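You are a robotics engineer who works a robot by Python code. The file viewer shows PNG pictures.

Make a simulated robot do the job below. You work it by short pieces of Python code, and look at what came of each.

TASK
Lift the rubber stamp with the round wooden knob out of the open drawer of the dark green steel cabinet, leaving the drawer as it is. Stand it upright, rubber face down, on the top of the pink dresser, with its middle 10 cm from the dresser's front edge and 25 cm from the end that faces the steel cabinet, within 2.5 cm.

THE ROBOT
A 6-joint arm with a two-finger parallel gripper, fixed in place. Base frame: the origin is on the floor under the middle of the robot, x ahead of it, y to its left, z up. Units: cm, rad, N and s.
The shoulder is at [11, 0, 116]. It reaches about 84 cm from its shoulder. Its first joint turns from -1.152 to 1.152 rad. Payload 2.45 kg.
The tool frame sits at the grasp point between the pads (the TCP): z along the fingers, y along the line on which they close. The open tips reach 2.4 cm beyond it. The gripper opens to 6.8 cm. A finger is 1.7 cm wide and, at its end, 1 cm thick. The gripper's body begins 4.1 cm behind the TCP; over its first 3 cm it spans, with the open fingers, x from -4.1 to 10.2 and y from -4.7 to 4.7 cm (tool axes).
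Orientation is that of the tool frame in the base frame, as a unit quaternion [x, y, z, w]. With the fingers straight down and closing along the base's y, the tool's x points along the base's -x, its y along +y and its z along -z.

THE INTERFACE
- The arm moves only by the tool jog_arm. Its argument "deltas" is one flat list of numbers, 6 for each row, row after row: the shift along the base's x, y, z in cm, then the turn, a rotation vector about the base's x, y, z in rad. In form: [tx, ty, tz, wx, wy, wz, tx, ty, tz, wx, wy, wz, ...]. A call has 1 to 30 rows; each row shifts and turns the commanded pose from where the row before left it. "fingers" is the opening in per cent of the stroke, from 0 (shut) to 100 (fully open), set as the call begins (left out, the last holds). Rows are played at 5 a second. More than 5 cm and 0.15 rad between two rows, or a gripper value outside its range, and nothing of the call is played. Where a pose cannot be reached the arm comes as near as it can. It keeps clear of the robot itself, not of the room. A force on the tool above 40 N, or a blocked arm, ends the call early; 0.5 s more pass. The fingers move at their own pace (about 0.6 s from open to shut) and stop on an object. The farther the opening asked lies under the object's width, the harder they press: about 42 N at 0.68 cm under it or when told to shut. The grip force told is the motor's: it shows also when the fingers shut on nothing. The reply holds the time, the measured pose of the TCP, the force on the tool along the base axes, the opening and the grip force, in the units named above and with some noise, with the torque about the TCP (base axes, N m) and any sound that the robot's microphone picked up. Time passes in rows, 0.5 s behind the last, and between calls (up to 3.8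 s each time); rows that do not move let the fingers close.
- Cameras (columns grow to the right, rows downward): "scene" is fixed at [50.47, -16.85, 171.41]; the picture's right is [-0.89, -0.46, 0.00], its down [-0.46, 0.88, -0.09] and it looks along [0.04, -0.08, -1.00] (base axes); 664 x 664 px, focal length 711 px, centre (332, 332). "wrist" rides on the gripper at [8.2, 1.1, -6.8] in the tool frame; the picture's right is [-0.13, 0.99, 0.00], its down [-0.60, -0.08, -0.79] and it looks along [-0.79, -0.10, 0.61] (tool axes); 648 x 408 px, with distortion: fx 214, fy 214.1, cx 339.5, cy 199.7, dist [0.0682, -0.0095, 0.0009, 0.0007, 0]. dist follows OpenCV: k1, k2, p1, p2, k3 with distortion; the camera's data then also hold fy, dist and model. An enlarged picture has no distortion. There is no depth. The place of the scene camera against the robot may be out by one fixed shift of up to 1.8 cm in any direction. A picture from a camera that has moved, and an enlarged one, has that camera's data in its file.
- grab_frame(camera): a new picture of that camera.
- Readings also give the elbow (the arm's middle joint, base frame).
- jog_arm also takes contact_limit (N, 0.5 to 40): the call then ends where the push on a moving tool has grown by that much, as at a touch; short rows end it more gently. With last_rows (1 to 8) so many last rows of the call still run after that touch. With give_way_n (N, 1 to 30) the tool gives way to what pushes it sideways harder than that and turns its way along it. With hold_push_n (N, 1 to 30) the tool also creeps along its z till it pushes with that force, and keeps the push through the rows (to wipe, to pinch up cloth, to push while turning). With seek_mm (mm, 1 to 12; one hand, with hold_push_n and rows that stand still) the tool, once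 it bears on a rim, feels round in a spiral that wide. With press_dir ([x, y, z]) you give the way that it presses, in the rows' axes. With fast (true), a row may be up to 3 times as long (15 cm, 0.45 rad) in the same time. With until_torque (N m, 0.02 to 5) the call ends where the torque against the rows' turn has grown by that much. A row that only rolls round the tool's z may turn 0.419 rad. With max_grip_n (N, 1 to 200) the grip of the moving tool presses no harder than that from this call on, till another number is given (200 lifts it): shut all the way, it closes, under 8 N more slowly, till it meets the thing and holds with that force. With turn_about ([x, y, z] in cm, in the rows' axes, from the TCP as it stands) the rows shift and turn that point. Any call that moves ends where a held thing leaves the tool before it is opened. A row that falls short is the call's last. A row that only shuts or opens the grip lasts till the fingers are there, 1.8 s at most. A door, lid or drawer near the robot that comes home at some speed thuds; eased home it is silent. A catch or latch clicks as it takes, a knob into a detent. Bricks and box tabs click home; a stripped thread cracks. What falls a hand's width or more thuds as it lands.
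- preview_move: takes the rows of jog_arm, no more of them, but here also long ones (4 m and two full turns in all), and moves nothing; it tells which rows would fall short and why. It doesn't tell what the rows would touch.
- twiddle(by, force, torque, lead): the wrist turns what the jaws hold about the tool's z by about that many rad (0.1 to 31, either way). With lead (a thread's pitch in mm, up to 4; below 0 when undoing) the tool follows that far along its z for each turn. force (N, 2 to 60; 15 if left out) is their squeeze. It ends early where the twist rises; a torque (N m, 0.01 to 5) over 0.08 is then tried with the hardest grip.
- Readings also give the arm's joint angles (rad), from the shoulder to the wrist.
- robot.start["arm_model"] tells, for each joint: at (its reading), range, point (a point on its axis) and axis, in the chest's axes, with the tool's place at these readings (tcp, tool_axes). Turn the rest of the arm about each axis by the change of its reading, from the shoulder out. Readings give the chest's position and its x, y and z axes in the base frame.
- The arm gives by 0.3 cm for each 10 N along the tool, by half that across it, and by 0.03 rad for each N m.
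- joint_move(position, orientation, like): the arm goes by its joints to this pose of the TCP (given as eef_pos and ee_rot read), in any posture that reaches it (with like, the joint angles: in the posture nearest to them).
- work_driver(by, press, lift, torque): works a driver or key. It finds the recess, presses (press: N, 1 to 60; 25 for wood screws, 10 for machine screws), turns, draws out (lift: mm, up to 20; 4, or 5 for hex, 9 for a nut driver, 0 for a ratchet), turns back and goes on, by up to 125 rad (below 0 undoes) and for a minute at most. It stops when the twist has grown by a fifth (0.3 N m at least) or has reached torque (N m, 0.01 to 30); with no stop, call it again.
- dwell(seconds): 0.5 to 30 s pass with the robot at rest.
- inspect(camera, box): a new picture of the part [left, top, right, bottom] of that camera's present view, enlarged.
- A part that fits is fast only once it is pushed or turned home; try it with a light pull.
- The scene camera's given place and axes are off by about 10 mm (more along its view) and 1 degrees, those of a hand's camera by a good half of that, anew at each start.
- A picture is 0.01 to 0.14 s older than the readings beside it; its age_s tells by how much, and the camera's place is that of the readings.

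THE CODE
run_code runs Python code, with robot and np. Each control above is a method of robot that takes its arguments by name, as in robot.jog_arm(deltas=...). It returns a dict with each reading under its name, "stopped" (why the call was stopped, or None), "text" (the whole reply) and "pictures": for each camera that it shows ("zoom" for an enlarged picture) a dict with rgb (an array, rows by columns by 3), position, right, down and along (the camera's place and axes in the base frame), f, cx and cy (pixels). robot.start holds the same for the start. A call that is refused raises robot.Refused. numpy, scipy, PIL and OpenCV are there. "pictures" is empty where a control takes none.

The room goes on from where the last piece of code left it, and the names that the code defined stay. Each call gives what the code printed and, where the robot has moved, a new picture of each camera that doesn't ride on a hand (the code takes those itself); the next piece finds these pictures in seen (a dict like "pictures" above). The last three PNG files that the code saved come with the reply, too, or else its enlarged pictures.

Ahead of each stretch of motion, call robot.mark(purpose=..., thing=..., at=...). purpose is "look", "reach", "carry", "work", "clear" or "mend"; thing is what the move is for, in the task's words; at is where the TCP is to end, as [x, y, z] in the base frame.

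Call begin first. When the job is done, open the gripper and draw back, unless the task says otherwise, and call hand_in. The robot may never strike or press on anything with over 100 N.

Request:
begin()

```text
The code runs in /workdir/runs/start0.
t: 0.0
eef_pos: [47.12, -17.53, 97.96]
ee_rot: [0.0, 1.0, 0.0, 0.0]
wrist_force: [0.6, 0.3, 0.6]
torque: [0.0, 0.01, -0.01]
gripper_width: 6.79
finger_force: 0.1
joint angles: [0.45, 0.515, 0.0, 2.016, -0.002, 0.611, -0.45]
elbow: [27.35, -8.07, 142.17]
chest position: [11.01, 0.0, 115.98]
chest axes: [[1.0, 0.0002, 0.0], [-0.0002, 1.0, 0.0], [0.0, 0.0, 1.0]]
at 0 s; pictures: scene
```

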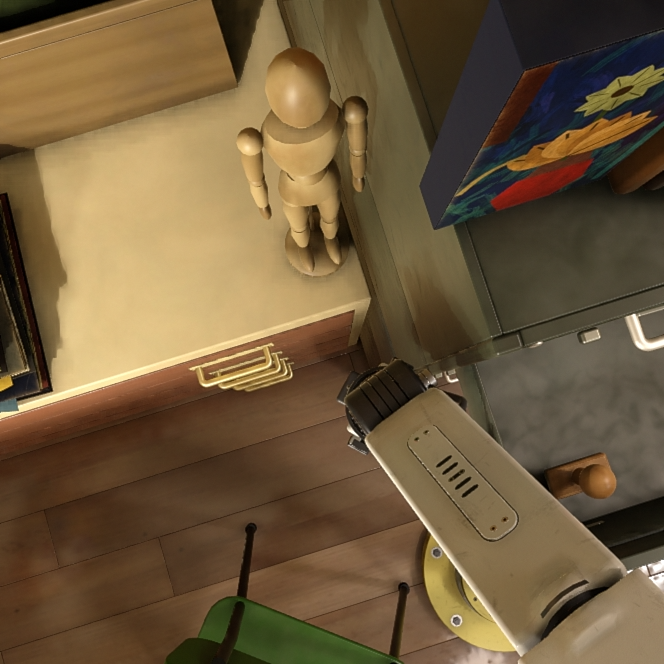

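```python
import numpy as np, cv2
from PIL import Image
print({k:v for k,v in robot.start.items() if k not in ('pictures',)})
s=robot.start['pictures']['scene']
print({k:v for k,v in s.items() if k!='rgb'})
w0=robot.grab_frame(camera='wrist')['pictures']['wrist']
print({k:v for k,v in w0.items() if k!='rgb'})
Image.fromarray(w0['rgb']).resize((1296,816),Image.LANCZOS).save('w0.png')
Image.fromarray(s['rgb']).resize((1328,1328),Image.LANCZOS).save('s0.png')
z=robot.inspect(camera='scene',box=[500,400,664,564])['pictures']['zoom']
print({k:v for k,v in z.items() if k!='rgb'})
Image.fromarray(z['rgb']).save('z0.png')
```

```text
{'stopped': None, 'text': 't: 0.0\neef_pos: [47.12, -17.53, 97.96]\nee_rot: [0.0, 1.0, 0.0, 0.0]\nwrist_force: [0.6, 0.3, 0.6]\ntorque: [0.0, 0.01, -0.01]\ngripper_width: 6.79\nfinger_force: 0.1\njoint angles: [0.45, 0.515, 0.0, 2.016, -0.002, 0.611, -0.45]\nelbow: [27.35, -8.07, 142.17]\nchest position: [11.01, 0.0, 115.98]\nchest axes: [[1.0, 0.0002, 0.0], [-0.0002, 1.0, 0.0], [0.0, 0.0, 1.0]]', 't': 0.0, 'eef_pos': [47.12, -17.53, 97.96], 'ee_rot': [0.0, 1.0, 0.0, 0.0], 'wrist_force': [0.6, 0.3, 0.6], 'torque': [0.0, 0.01, -0.01], 'gripper_width': 6.79, 'finger_force': 0.1, 'joint angles': [0.45, 0.515, 0.0, 2.016, -0.002, 0.611, -0.45], 'elbow': [27.35, -8.07, 142.17], 'chest position': [11.01, 0.0, 115.98], 'chest axes': [[1.0, 0.0002, 0.0], [-0.0002, 1.0, 0.0], [0.0, 0.0, 1.0]], 'arm_model': {'at': [0.45117, 0.51417, 0.0, 2.01498, -0.00105, 0.61174, -0.45047], 'range': [[-1.11701, 1.11701], [-0.31416, 2.70526], [0.0, 0.0], [0.03491, 2.56563], [-2.86234, 2.86234], [-2.00713, 2.00713], [-3.00197, 3.00197]], 'point': [[0.0, 0.0, -11.8], [0.0, 0.0, 0.0], [4.21, -2.04, 8.28], [16.27, -7.88, 26.17], [24.06, -11.65, 18.84], [36.13, -17.5, -0.26], [36.14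, -17.51, -6.86]], 'axis': [[0.0, 0.0, -1.0], [0.436, 0.9, 0.0], [0.0, 0.0, 0.0], [0.436, 0.9, 0.0], [0.5174, -0.2506, -0.8182], [0.4352, 0.9003, -0.0006], [0.0004, -0.0008, -1.0]], 'slides': [False, False, False, False, False, False, False], 'tcp': [36.14, -17.52, -17.96], 'tool_axes': [[-1.0, -0.0002, -0.0004], [-0.0002, 1.0, -0.0008], [0.0004, -0.0008, -1.0]]}}
{'position': array([ 50.47, -16.85, 171.41]), 'right': array([-0.8855, -0.4647,  0.    ]), 'down': array([-0.4628,  0.8819, -0.0899]), 'along': array([ 0.0418, -0.0796, -0.9959]), 'f': 710.7, 'cx': 332.0, 'cy': 332.0, 'age_s': 0.026}
{'position': array([ 38.89, -16.5 , 104.82]), 'right': array([ 0.13  ,  0.9916, -0.0011]), 'down': array([ 0.6031, -0.0782,  0.7938]), 'along': array([ 0.787 , -0.1038, -0.6082]), 'f': 214.0, 'cx': 339.5, 'cy': 199.7, 'fy': 214.1, 'dist': array([ 0.0682, -0.0095,  0.0009,  0.0007,  0.    ]), 'model': 'radial', 'age_s': 0.049}
{'position': array([ 50.47, -16.85, 171.41]), 'right': array([-0.8855, -0.4647,  0.    ]), 'down': array([-0.4628,  0.8819, -0.0899]), 'along': array([ 0.0418, -0.0796, -0.9959]), 'f': 2877.6, 'cx': -680.2, 'cy': -275.3, 'age_s': 0.026}
at 0 s; pictures: w0.png, s0.png, z0.png
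```

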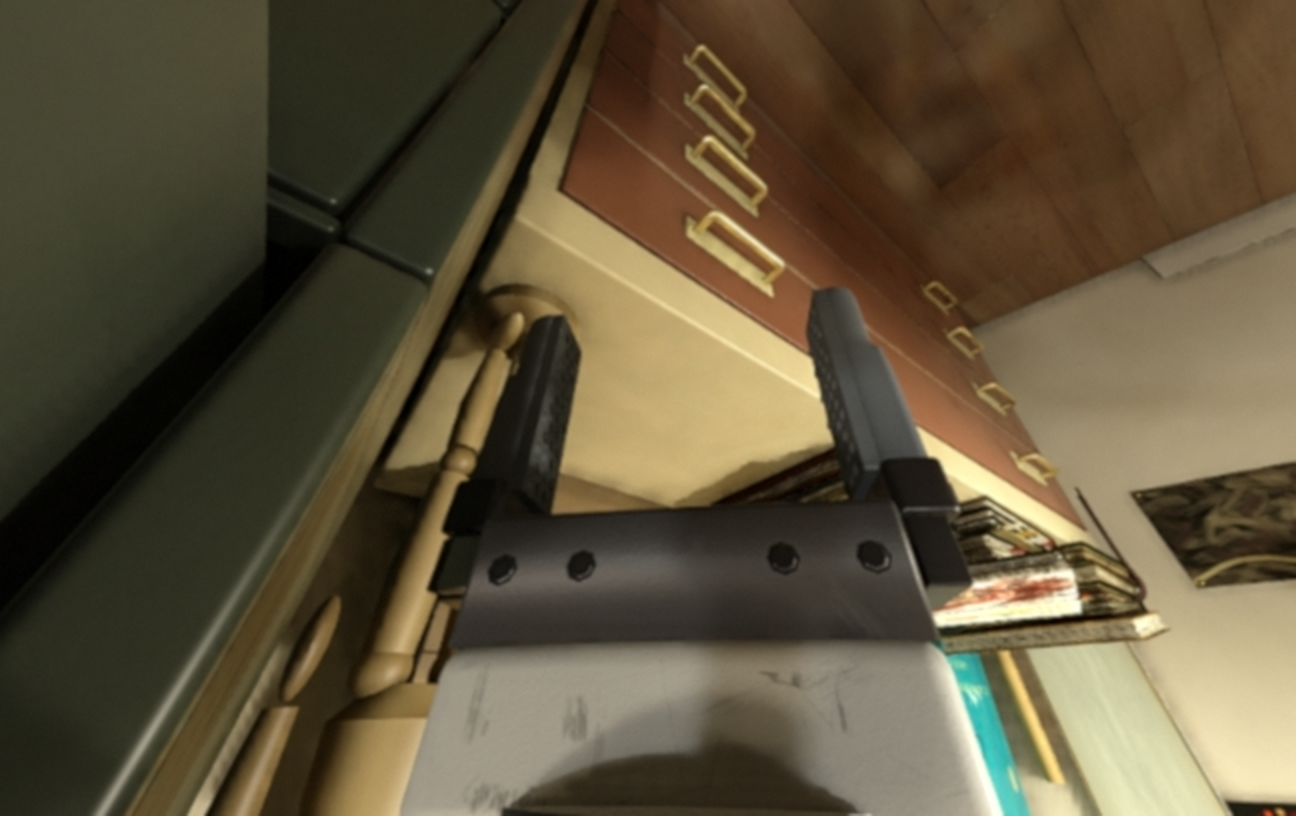

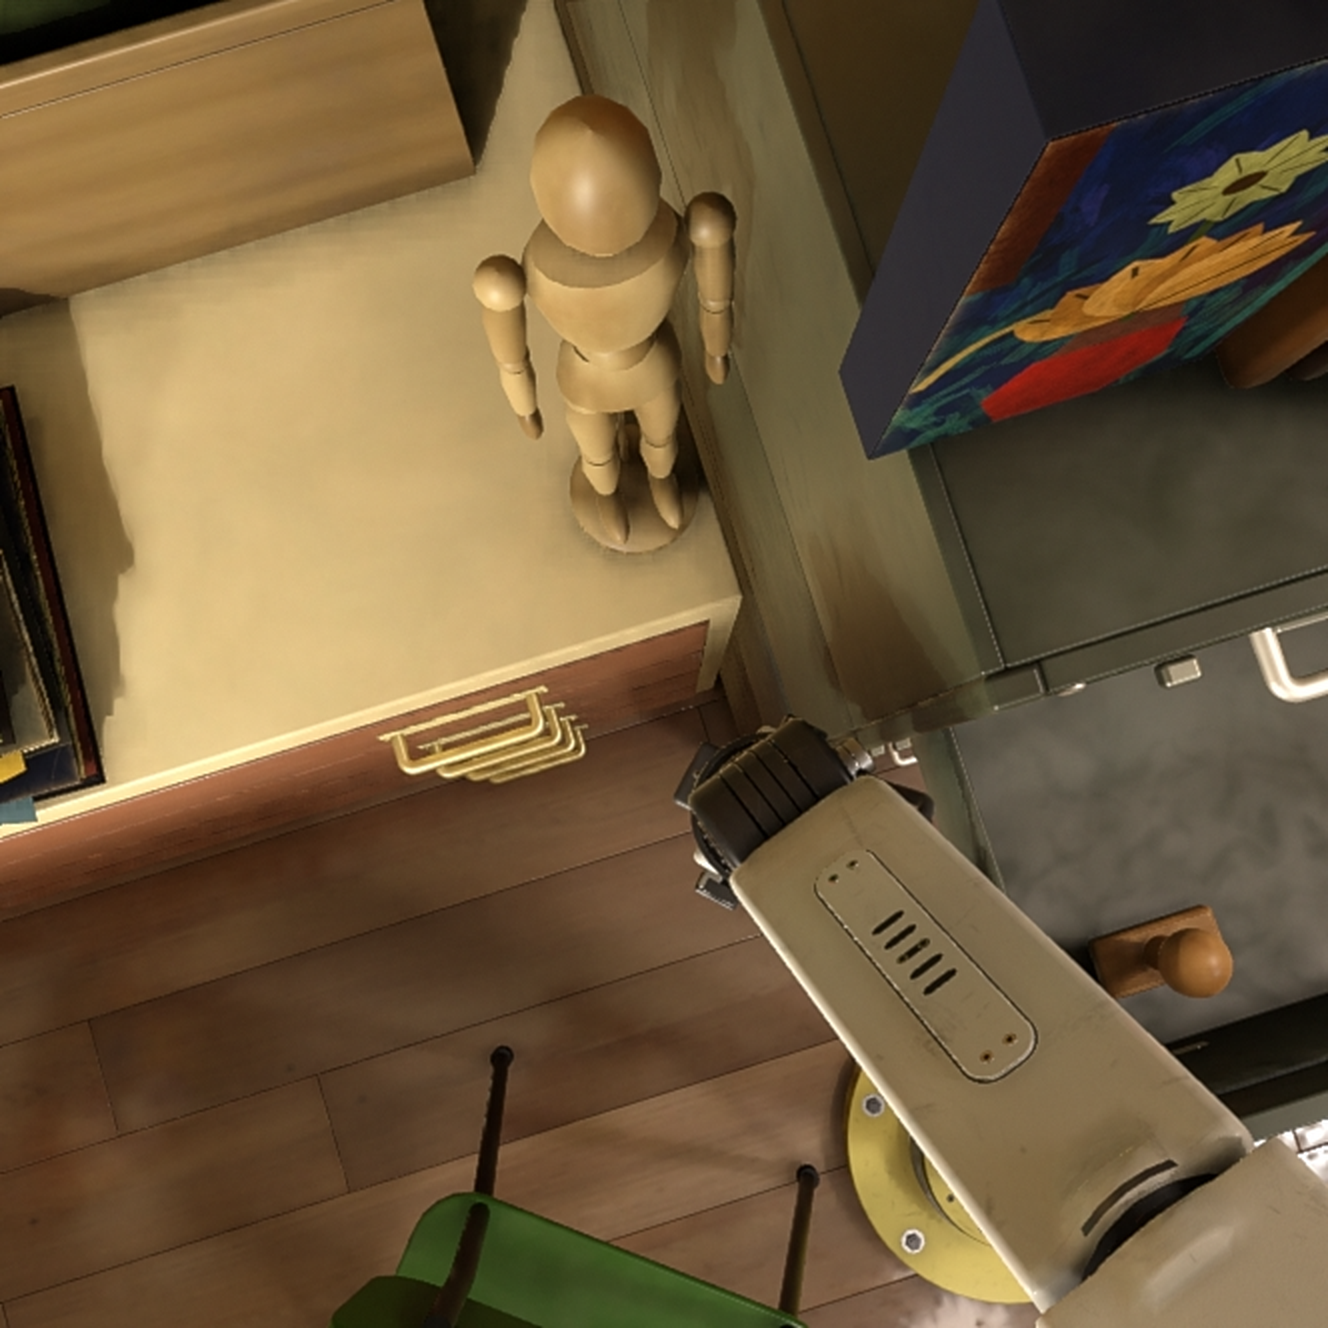

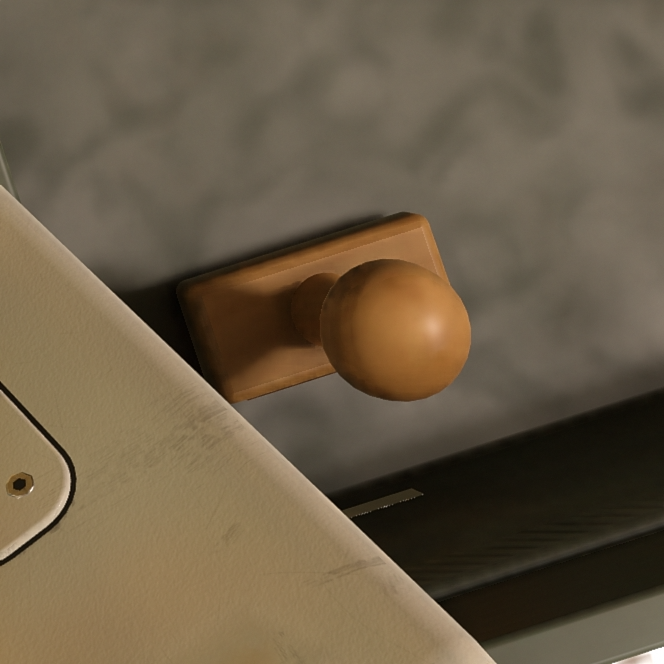

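```python
def zoom(cam,box,name):
    z=robot.inspect(camera=cam,box=box)['pictures']['zoom']
    Image.fromarray(z['rgb']).save(name)
    return z
za=zoom('scene',[280,240,440,400],'za.png')
zb=zoom('scene',[400,260,664,524],'zb.png')
zc=zoom('wrist',[180,0,420,160],'zc.png')
for z in (za,zb,zc): print({k:v for k,v in z.items() if k!='rgb'}, z['rgb'].shape)
```

```text
{'position': array([ 50.47, -16.85, 171.41]), 'right': array([-0.8855, -0.4647,  0.    ]), 'down': array([-0.4628,  0.8819, -0.0899]), 'along': array([ 0.0418, -0.0796, -0.9959]), 'f': 2949.5, 'cx': 215.8, 'cy': 381.8, 'age_s': 0.026} (664, 664, 3)
{'position': array([ 50.47, -16.85, 171.41]), 'right': array([-0.8855, -0.4647,  0.    ]), 'down': array([-0.4628,  0.8819, -0.0899]), 'along': array([ 0.0418, -0.0796, -0.9959]), 'f': 1787.6, 'cx': -171.0, 'cy': 181.1, 'age_s': 0.026} (664, 664, 3)
{'position': array([ 38.89, -16.5 , 104.82]), 'right': array([ 0.13  ,  0.9916, -0.0011]), 'down': array([ 0.6031, -0.0782,  0.7938]), 'along': array([ 0.787 , -0.1038, -0.6082]), 'f': 577.7, 'cx': 425.0, 'cy': 514.5, 'age_s': 0.049} (411, 648, 3)
at 0 s; pictures: za.png, zb.png, zc.png
```

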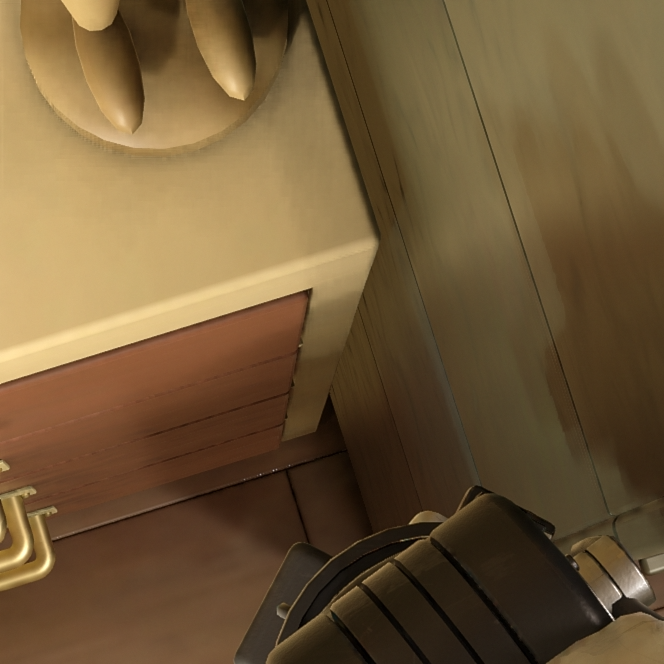

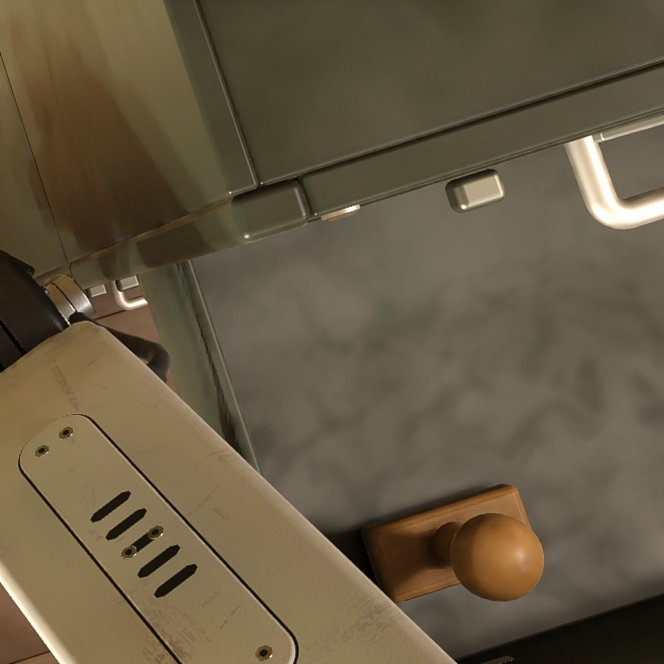

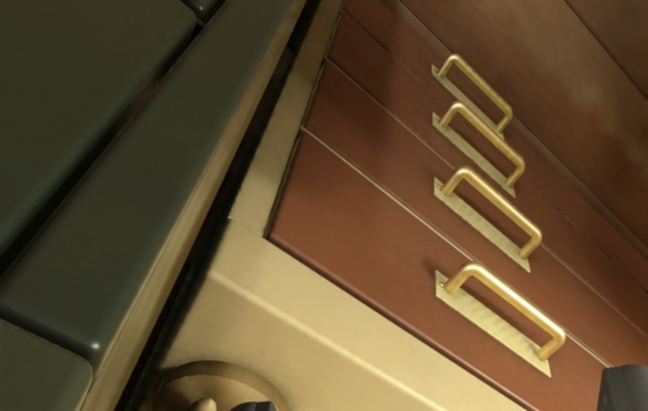

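```python
def ray(p,u,v):
    if 'dist' in p and p.get('dist') is not None:
        K=np.array([[p['f'],0,p['cx']],[0,p['fy'],p['cy']],[0,0,1]])
        x,y=cv2.undistortPoints(np.array([[[u,v]]],float),K,np.array(p['dist'],float))[0,0]
    else:
        x=(u-p['cx'])/p['f']; y=(v-p['cy'])/p['f']
    d=np.array(p['along'])+x*np.array(p['right'])+y*np.array(p['down'])
    return np.array(p['position'],float),d/np.linalg.norm(d)
def tri(*rs):
    A=np.zeros((3,3));b=np.zeros(3)
    for o,d in rs:
        M=np.eye(3)-np.outer(d,d);A+=M;b+=M@o
    P=np.linalg.solve(A,b)
    return P.round(2),[round(float(np.linalg.norm(np.cross(P-o,d))),2) for o,d in rs]
def atz(r,z):
    o,d=r; return o+d*(z-o[2])/d[2]
def proj(p,P):
    q=np.array(P,float)-p['position']
    x=q@p['right']/(q@p['along']);y=q@p['down']/(q@p['along'])
    if 'dist' in p and p.get('dist') is not None:
        k1,k2,p1,p2,k3=p['dist'];r2=x*x+y*y;c=1+k1*r2+k2*r2*r2+k3*r2**3
        x,y=x*c+2*p1*x*y+p2*(r2+2*x*x),y*c+p1*(r2+2*y*y)+2*p2*x*y
        return np.array([p['cx']+p['f']*x,p['cy']+p['fy']*y])
    return np.array([p['cx']+p['f']*x,p['cy']+p['f']*y])
print(tri(ray(za,379,240),ray(zc,208,270)))
print(tri(ray(za,311,289),ray(zc,267,238)))
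zd=zoom('scene',[180,310,310,440],'zd.png')
ze=zoom('wrist',[100,40,300,190],'ze.png')
zf=zoom('wrist',[220,60,440,220],'zf.png')
```

```text
(array([ 52.37, -30.06,  77.63]), [0.89, 0.89])
(array([ 53.6 , -28.25,  72.71]), [0.84, 0.84])
at 0 s; pictures: zd.png, ze.png, zf.png
```

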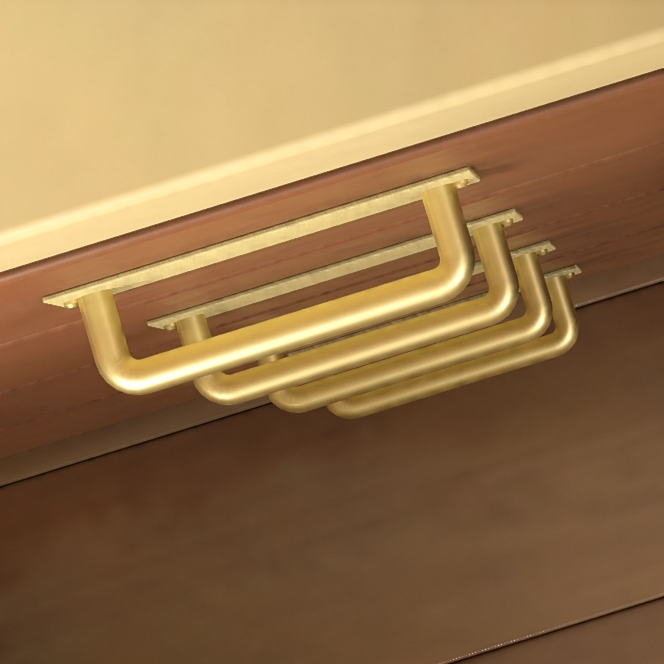

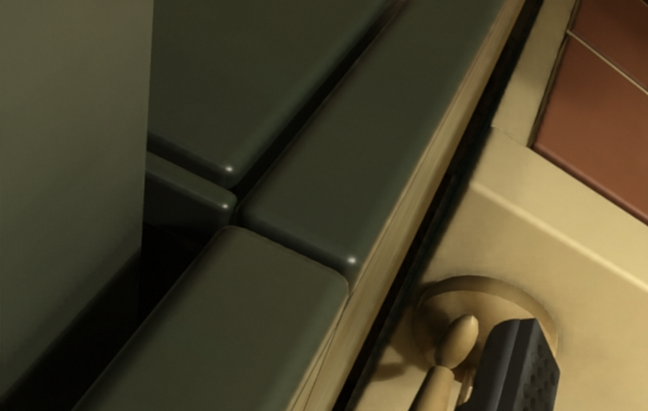

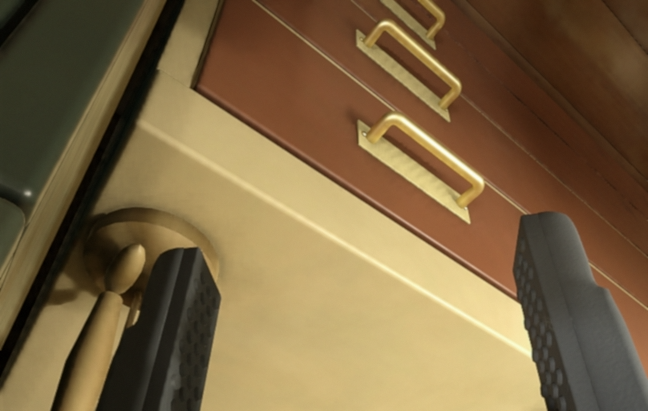

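```python
def az(r): 
    o,d=r; return np.degrees(np.arctan2(d[1],d[0])), d[2]/np.hypot(d[0],d[1])
for uv in [(352,260),(350,290),(480,30),(300,400),(235,222),(226,206),(229,169),(152,10),(142,240),(80,405)]:
    print(uv,az(ray(ze,*uv)))
for uv in [(240,238),(232,200),(70,275),(310,222),(192,262),(260,472),(140,280),(664,112),(430,545),(497,557)]:
    print(uv,az(ray(zb,*uv)), [atz(ray(zb,*uv),z)[:2].round(1) for z in (90,100,110,120)])
zg=zoom('scene',[410,320,540,450],'zg.png')
zh=zoom('scene',[544,480,664,600],'zh.png')
zi=zoom('wrist',[0,100,300,408],'zi.png')
im=Image.open('zi.png');a=np.array(im).astype(float);Image.fromarray((255*(a/255)**0.55).astype(np.uint8)).save('zi.png')
im=Image.open('zh.png');a=np.array(im).astype(float);Image.fromarray((255*(a/255)**0.55).astype(np.uint8)).save('zh.png')
```

```text
(352, 260) (np.float64(-50.294532335418445), np.float64(-1.000070604980375))
(350, 290) (np.float64(-49.09415533924343), np.float64(-0.9261442551346185))
(480, 30) (np.float64(-50.53561365303485), np.float64(-2.1683657697124223))
(300, 400) (np.float64(-48.420262091810486), np.float64(-0.6548491467963284))
(235, 222) (np.float64(-60.384911565754564), np.float64(-0.9283910076775639))
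(226, 206) (np.float64(-61.68633482165057), np.float64(-0.9478755437585124))
(229, 169) (np.float64(-63.35938322043327), np.float64(-1.025466171232611))
(152, 10) (np.float64(-75.45563825823706), np.float64(-1.2002139560343148))
(142, 240) (np.float64(-64.48503920034553), np.float64(-0.7910044560496833))
(80, 405) (np.float64(-60.726568294078135), np.float64(-0.509791542980684))
(240, 238) (np.float64(-138.10243364135223), np.float64(-4.2114566847530215)) [array([ 36.1, -29.8]), array([ 37.8, -28.2]), array([ 39.6, -26.6]), array([ 41.4, -25. ])]
(232, 200) (np.float64(-132.9115835418893), np.float64(-4.171069713082235)) [array([ 37.2, -31.1]), array([ 38.8, -29.4]), array([ 40.4, -27.6]), array([ 42.1, -25.9])]
(70, 275) (np.float64(-136.72758692996058), np.float64(-7.150331615542899)) [array([ 42.2, -24.7]), array([ 43.2, -23.7]), array([ 44.2, -22.7]), array([ 45.2, -21.8])]
(310, 222) (np.float64(-138.30275600543973), np.float64(-3.5987684498115584)) [array([ 33.6, -31.9]), array([ 35.7, -30. ]), array([ 37.7, -28.2]), array([ 39.8, -26.4])]
(192, 262) (np.float64(-139.85845763552024), np.float64(-4.80897275046894)) [array([ 37.5, -27.8]), array([ 39.1, -26.4]), array([ 40.7, -25.1]), array([ 42.3, -23.7])]
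(260, 472) (np.float64(-168.97450802299184), np.float64(-4.015515052420543)) [array([ 30.6, -20.7]), array([ 33. , -20.3]), array([ 35.5, -19.8]), array([ 37.9, -19.3])]
(140, 280) (np.float64(-140.99553737818425), np.float64(-5.641753565293752)) [array([ 39.3, -25.9]), array([ 40.6, -24.8]), array([ 42. , -23.7]), array([ 43.4, -22.6])]
(664, 112) (np.float64(-136.93890644927347), np.float64(-2.048666565155995)) [array([ 21.4, -44. ]), array([ 25. , -40.6]), array([ 28.6, -37.3]), array([ 32.1, -34. ])]
(430, 545) (np.float64(-170.8638519740952), np.float64(-2.8599650543535295)) [array([ 22.4, -21.4]), array([ 25.8, -20.8]), array([ 29.3, -20.3]), array([ 32.7, -19.7])]
(497, 557) (np.float64(-170.04771656851727), np.float64(-2.586671581773081)) [array([ 19.5, -22.3]), array([ 23.3, -21.6]), array([ 27.1, -21. ]), array([ 30.9, -20.3])]
at 0 s; pictures: zg.png, zi.png, zh.png
```

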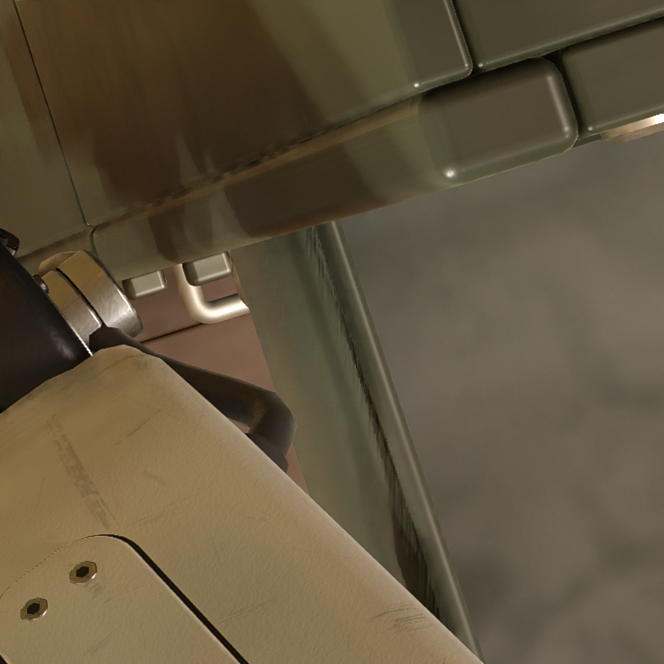

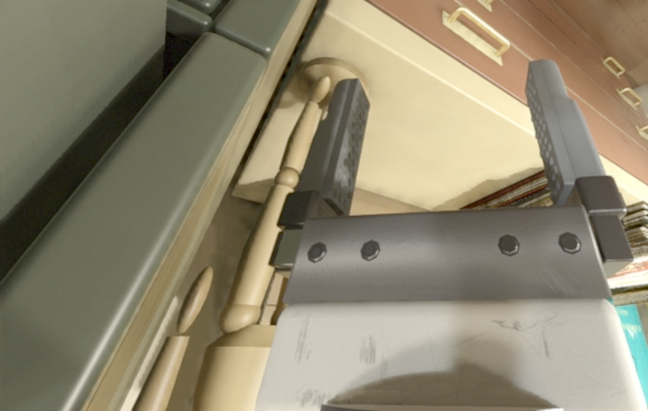

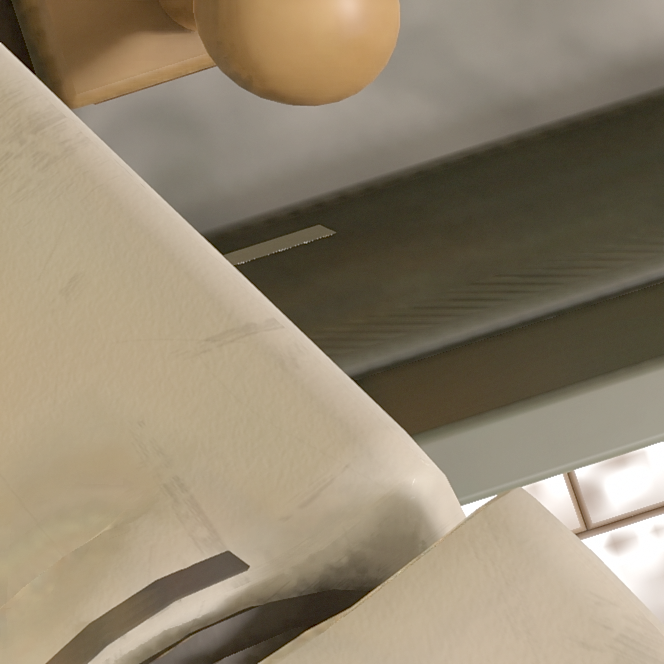

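```python
def show(z,name,scale=2,gamma=1.0,crop=None):
    a=z['rgb'].astype(float)
    a=(255*(a/255)**gamma).astype(np.uint8)
    im=Image.fromarray(a)
    if crop: im=im.crop(crop)
    im.resize((int(im.width*scale),int(im.height*scale)),Image.BICUBIC).save(name)
def Z(cam,box): return robot.inspect(camera=cam,box=box)['pictures']['zoom']
zj=Z('wrist',[310,10,430,86]); 
zk=Z('wrist',[310,76,430,152]);
zl=Z('wrist',[400,120,620,280]);
show(zj,'zj.png');show(zk,'zk.png');show(zl,'zl.png')
for z in (zj,zk,zl): print(z['f'],z['cx'],z['cy'],z['rgb'].shape)
```

```text
1185.1 160.5 1015.1 (411, 648, 3)
1170.2 160.6 665.0 (411, 648, 3)
557.5 -91.3 204.6 (411, 648, 3)
at 0 s; pictures: zj.png, zk.png, zl.png
```

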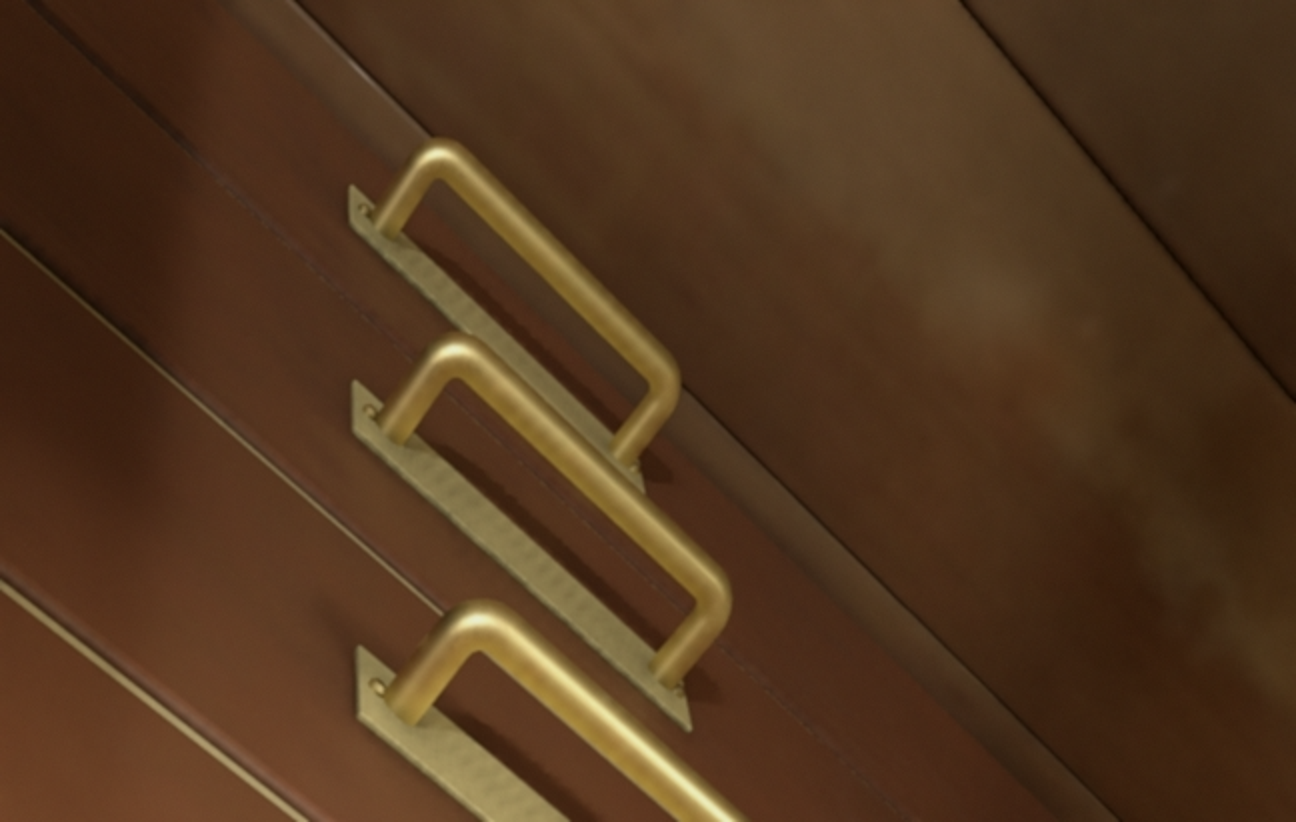

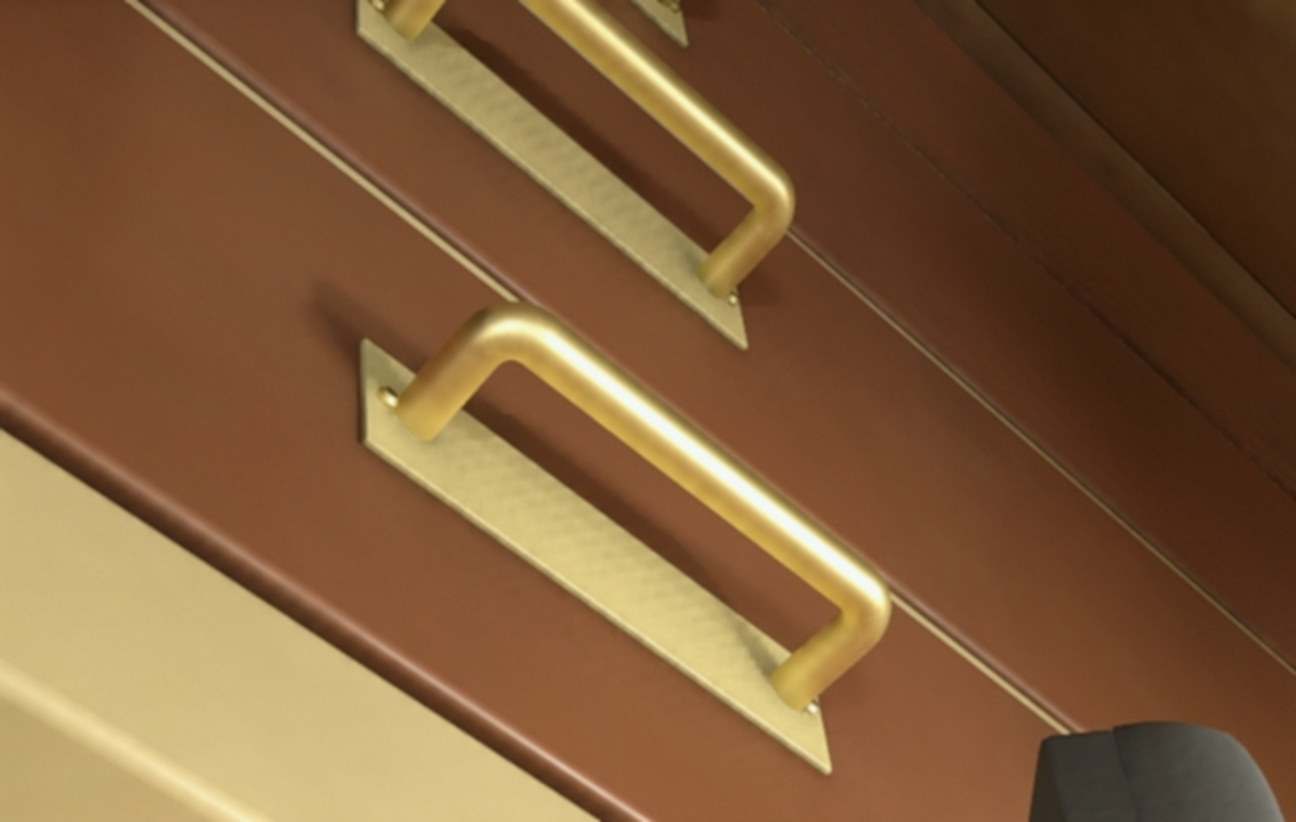

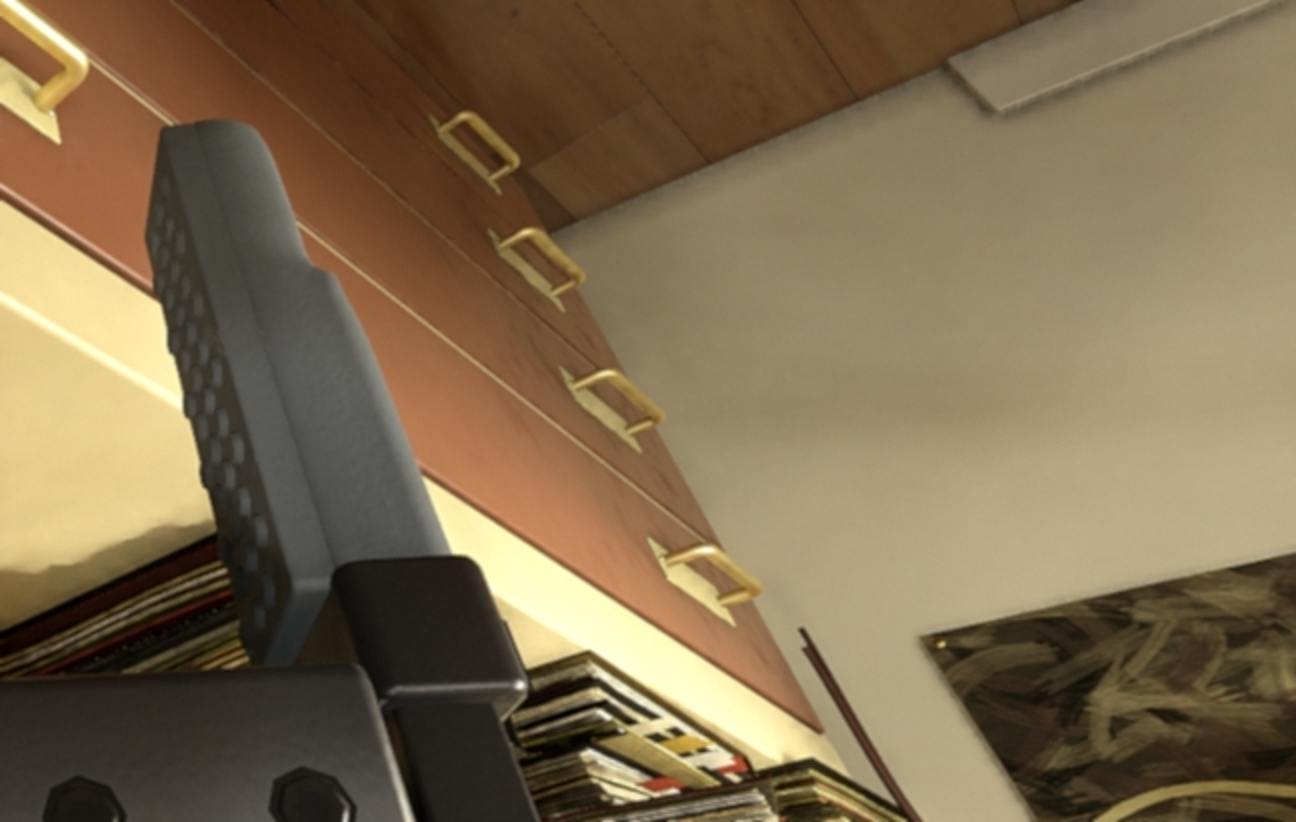

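```python
show(za,'za.png',gamma=0.8);show(zc,'zc.png',gamma=0.7);show(zd,'zd.png')
```

```text
at 0 s; pictures: za.png, zc.png, zd.png
```

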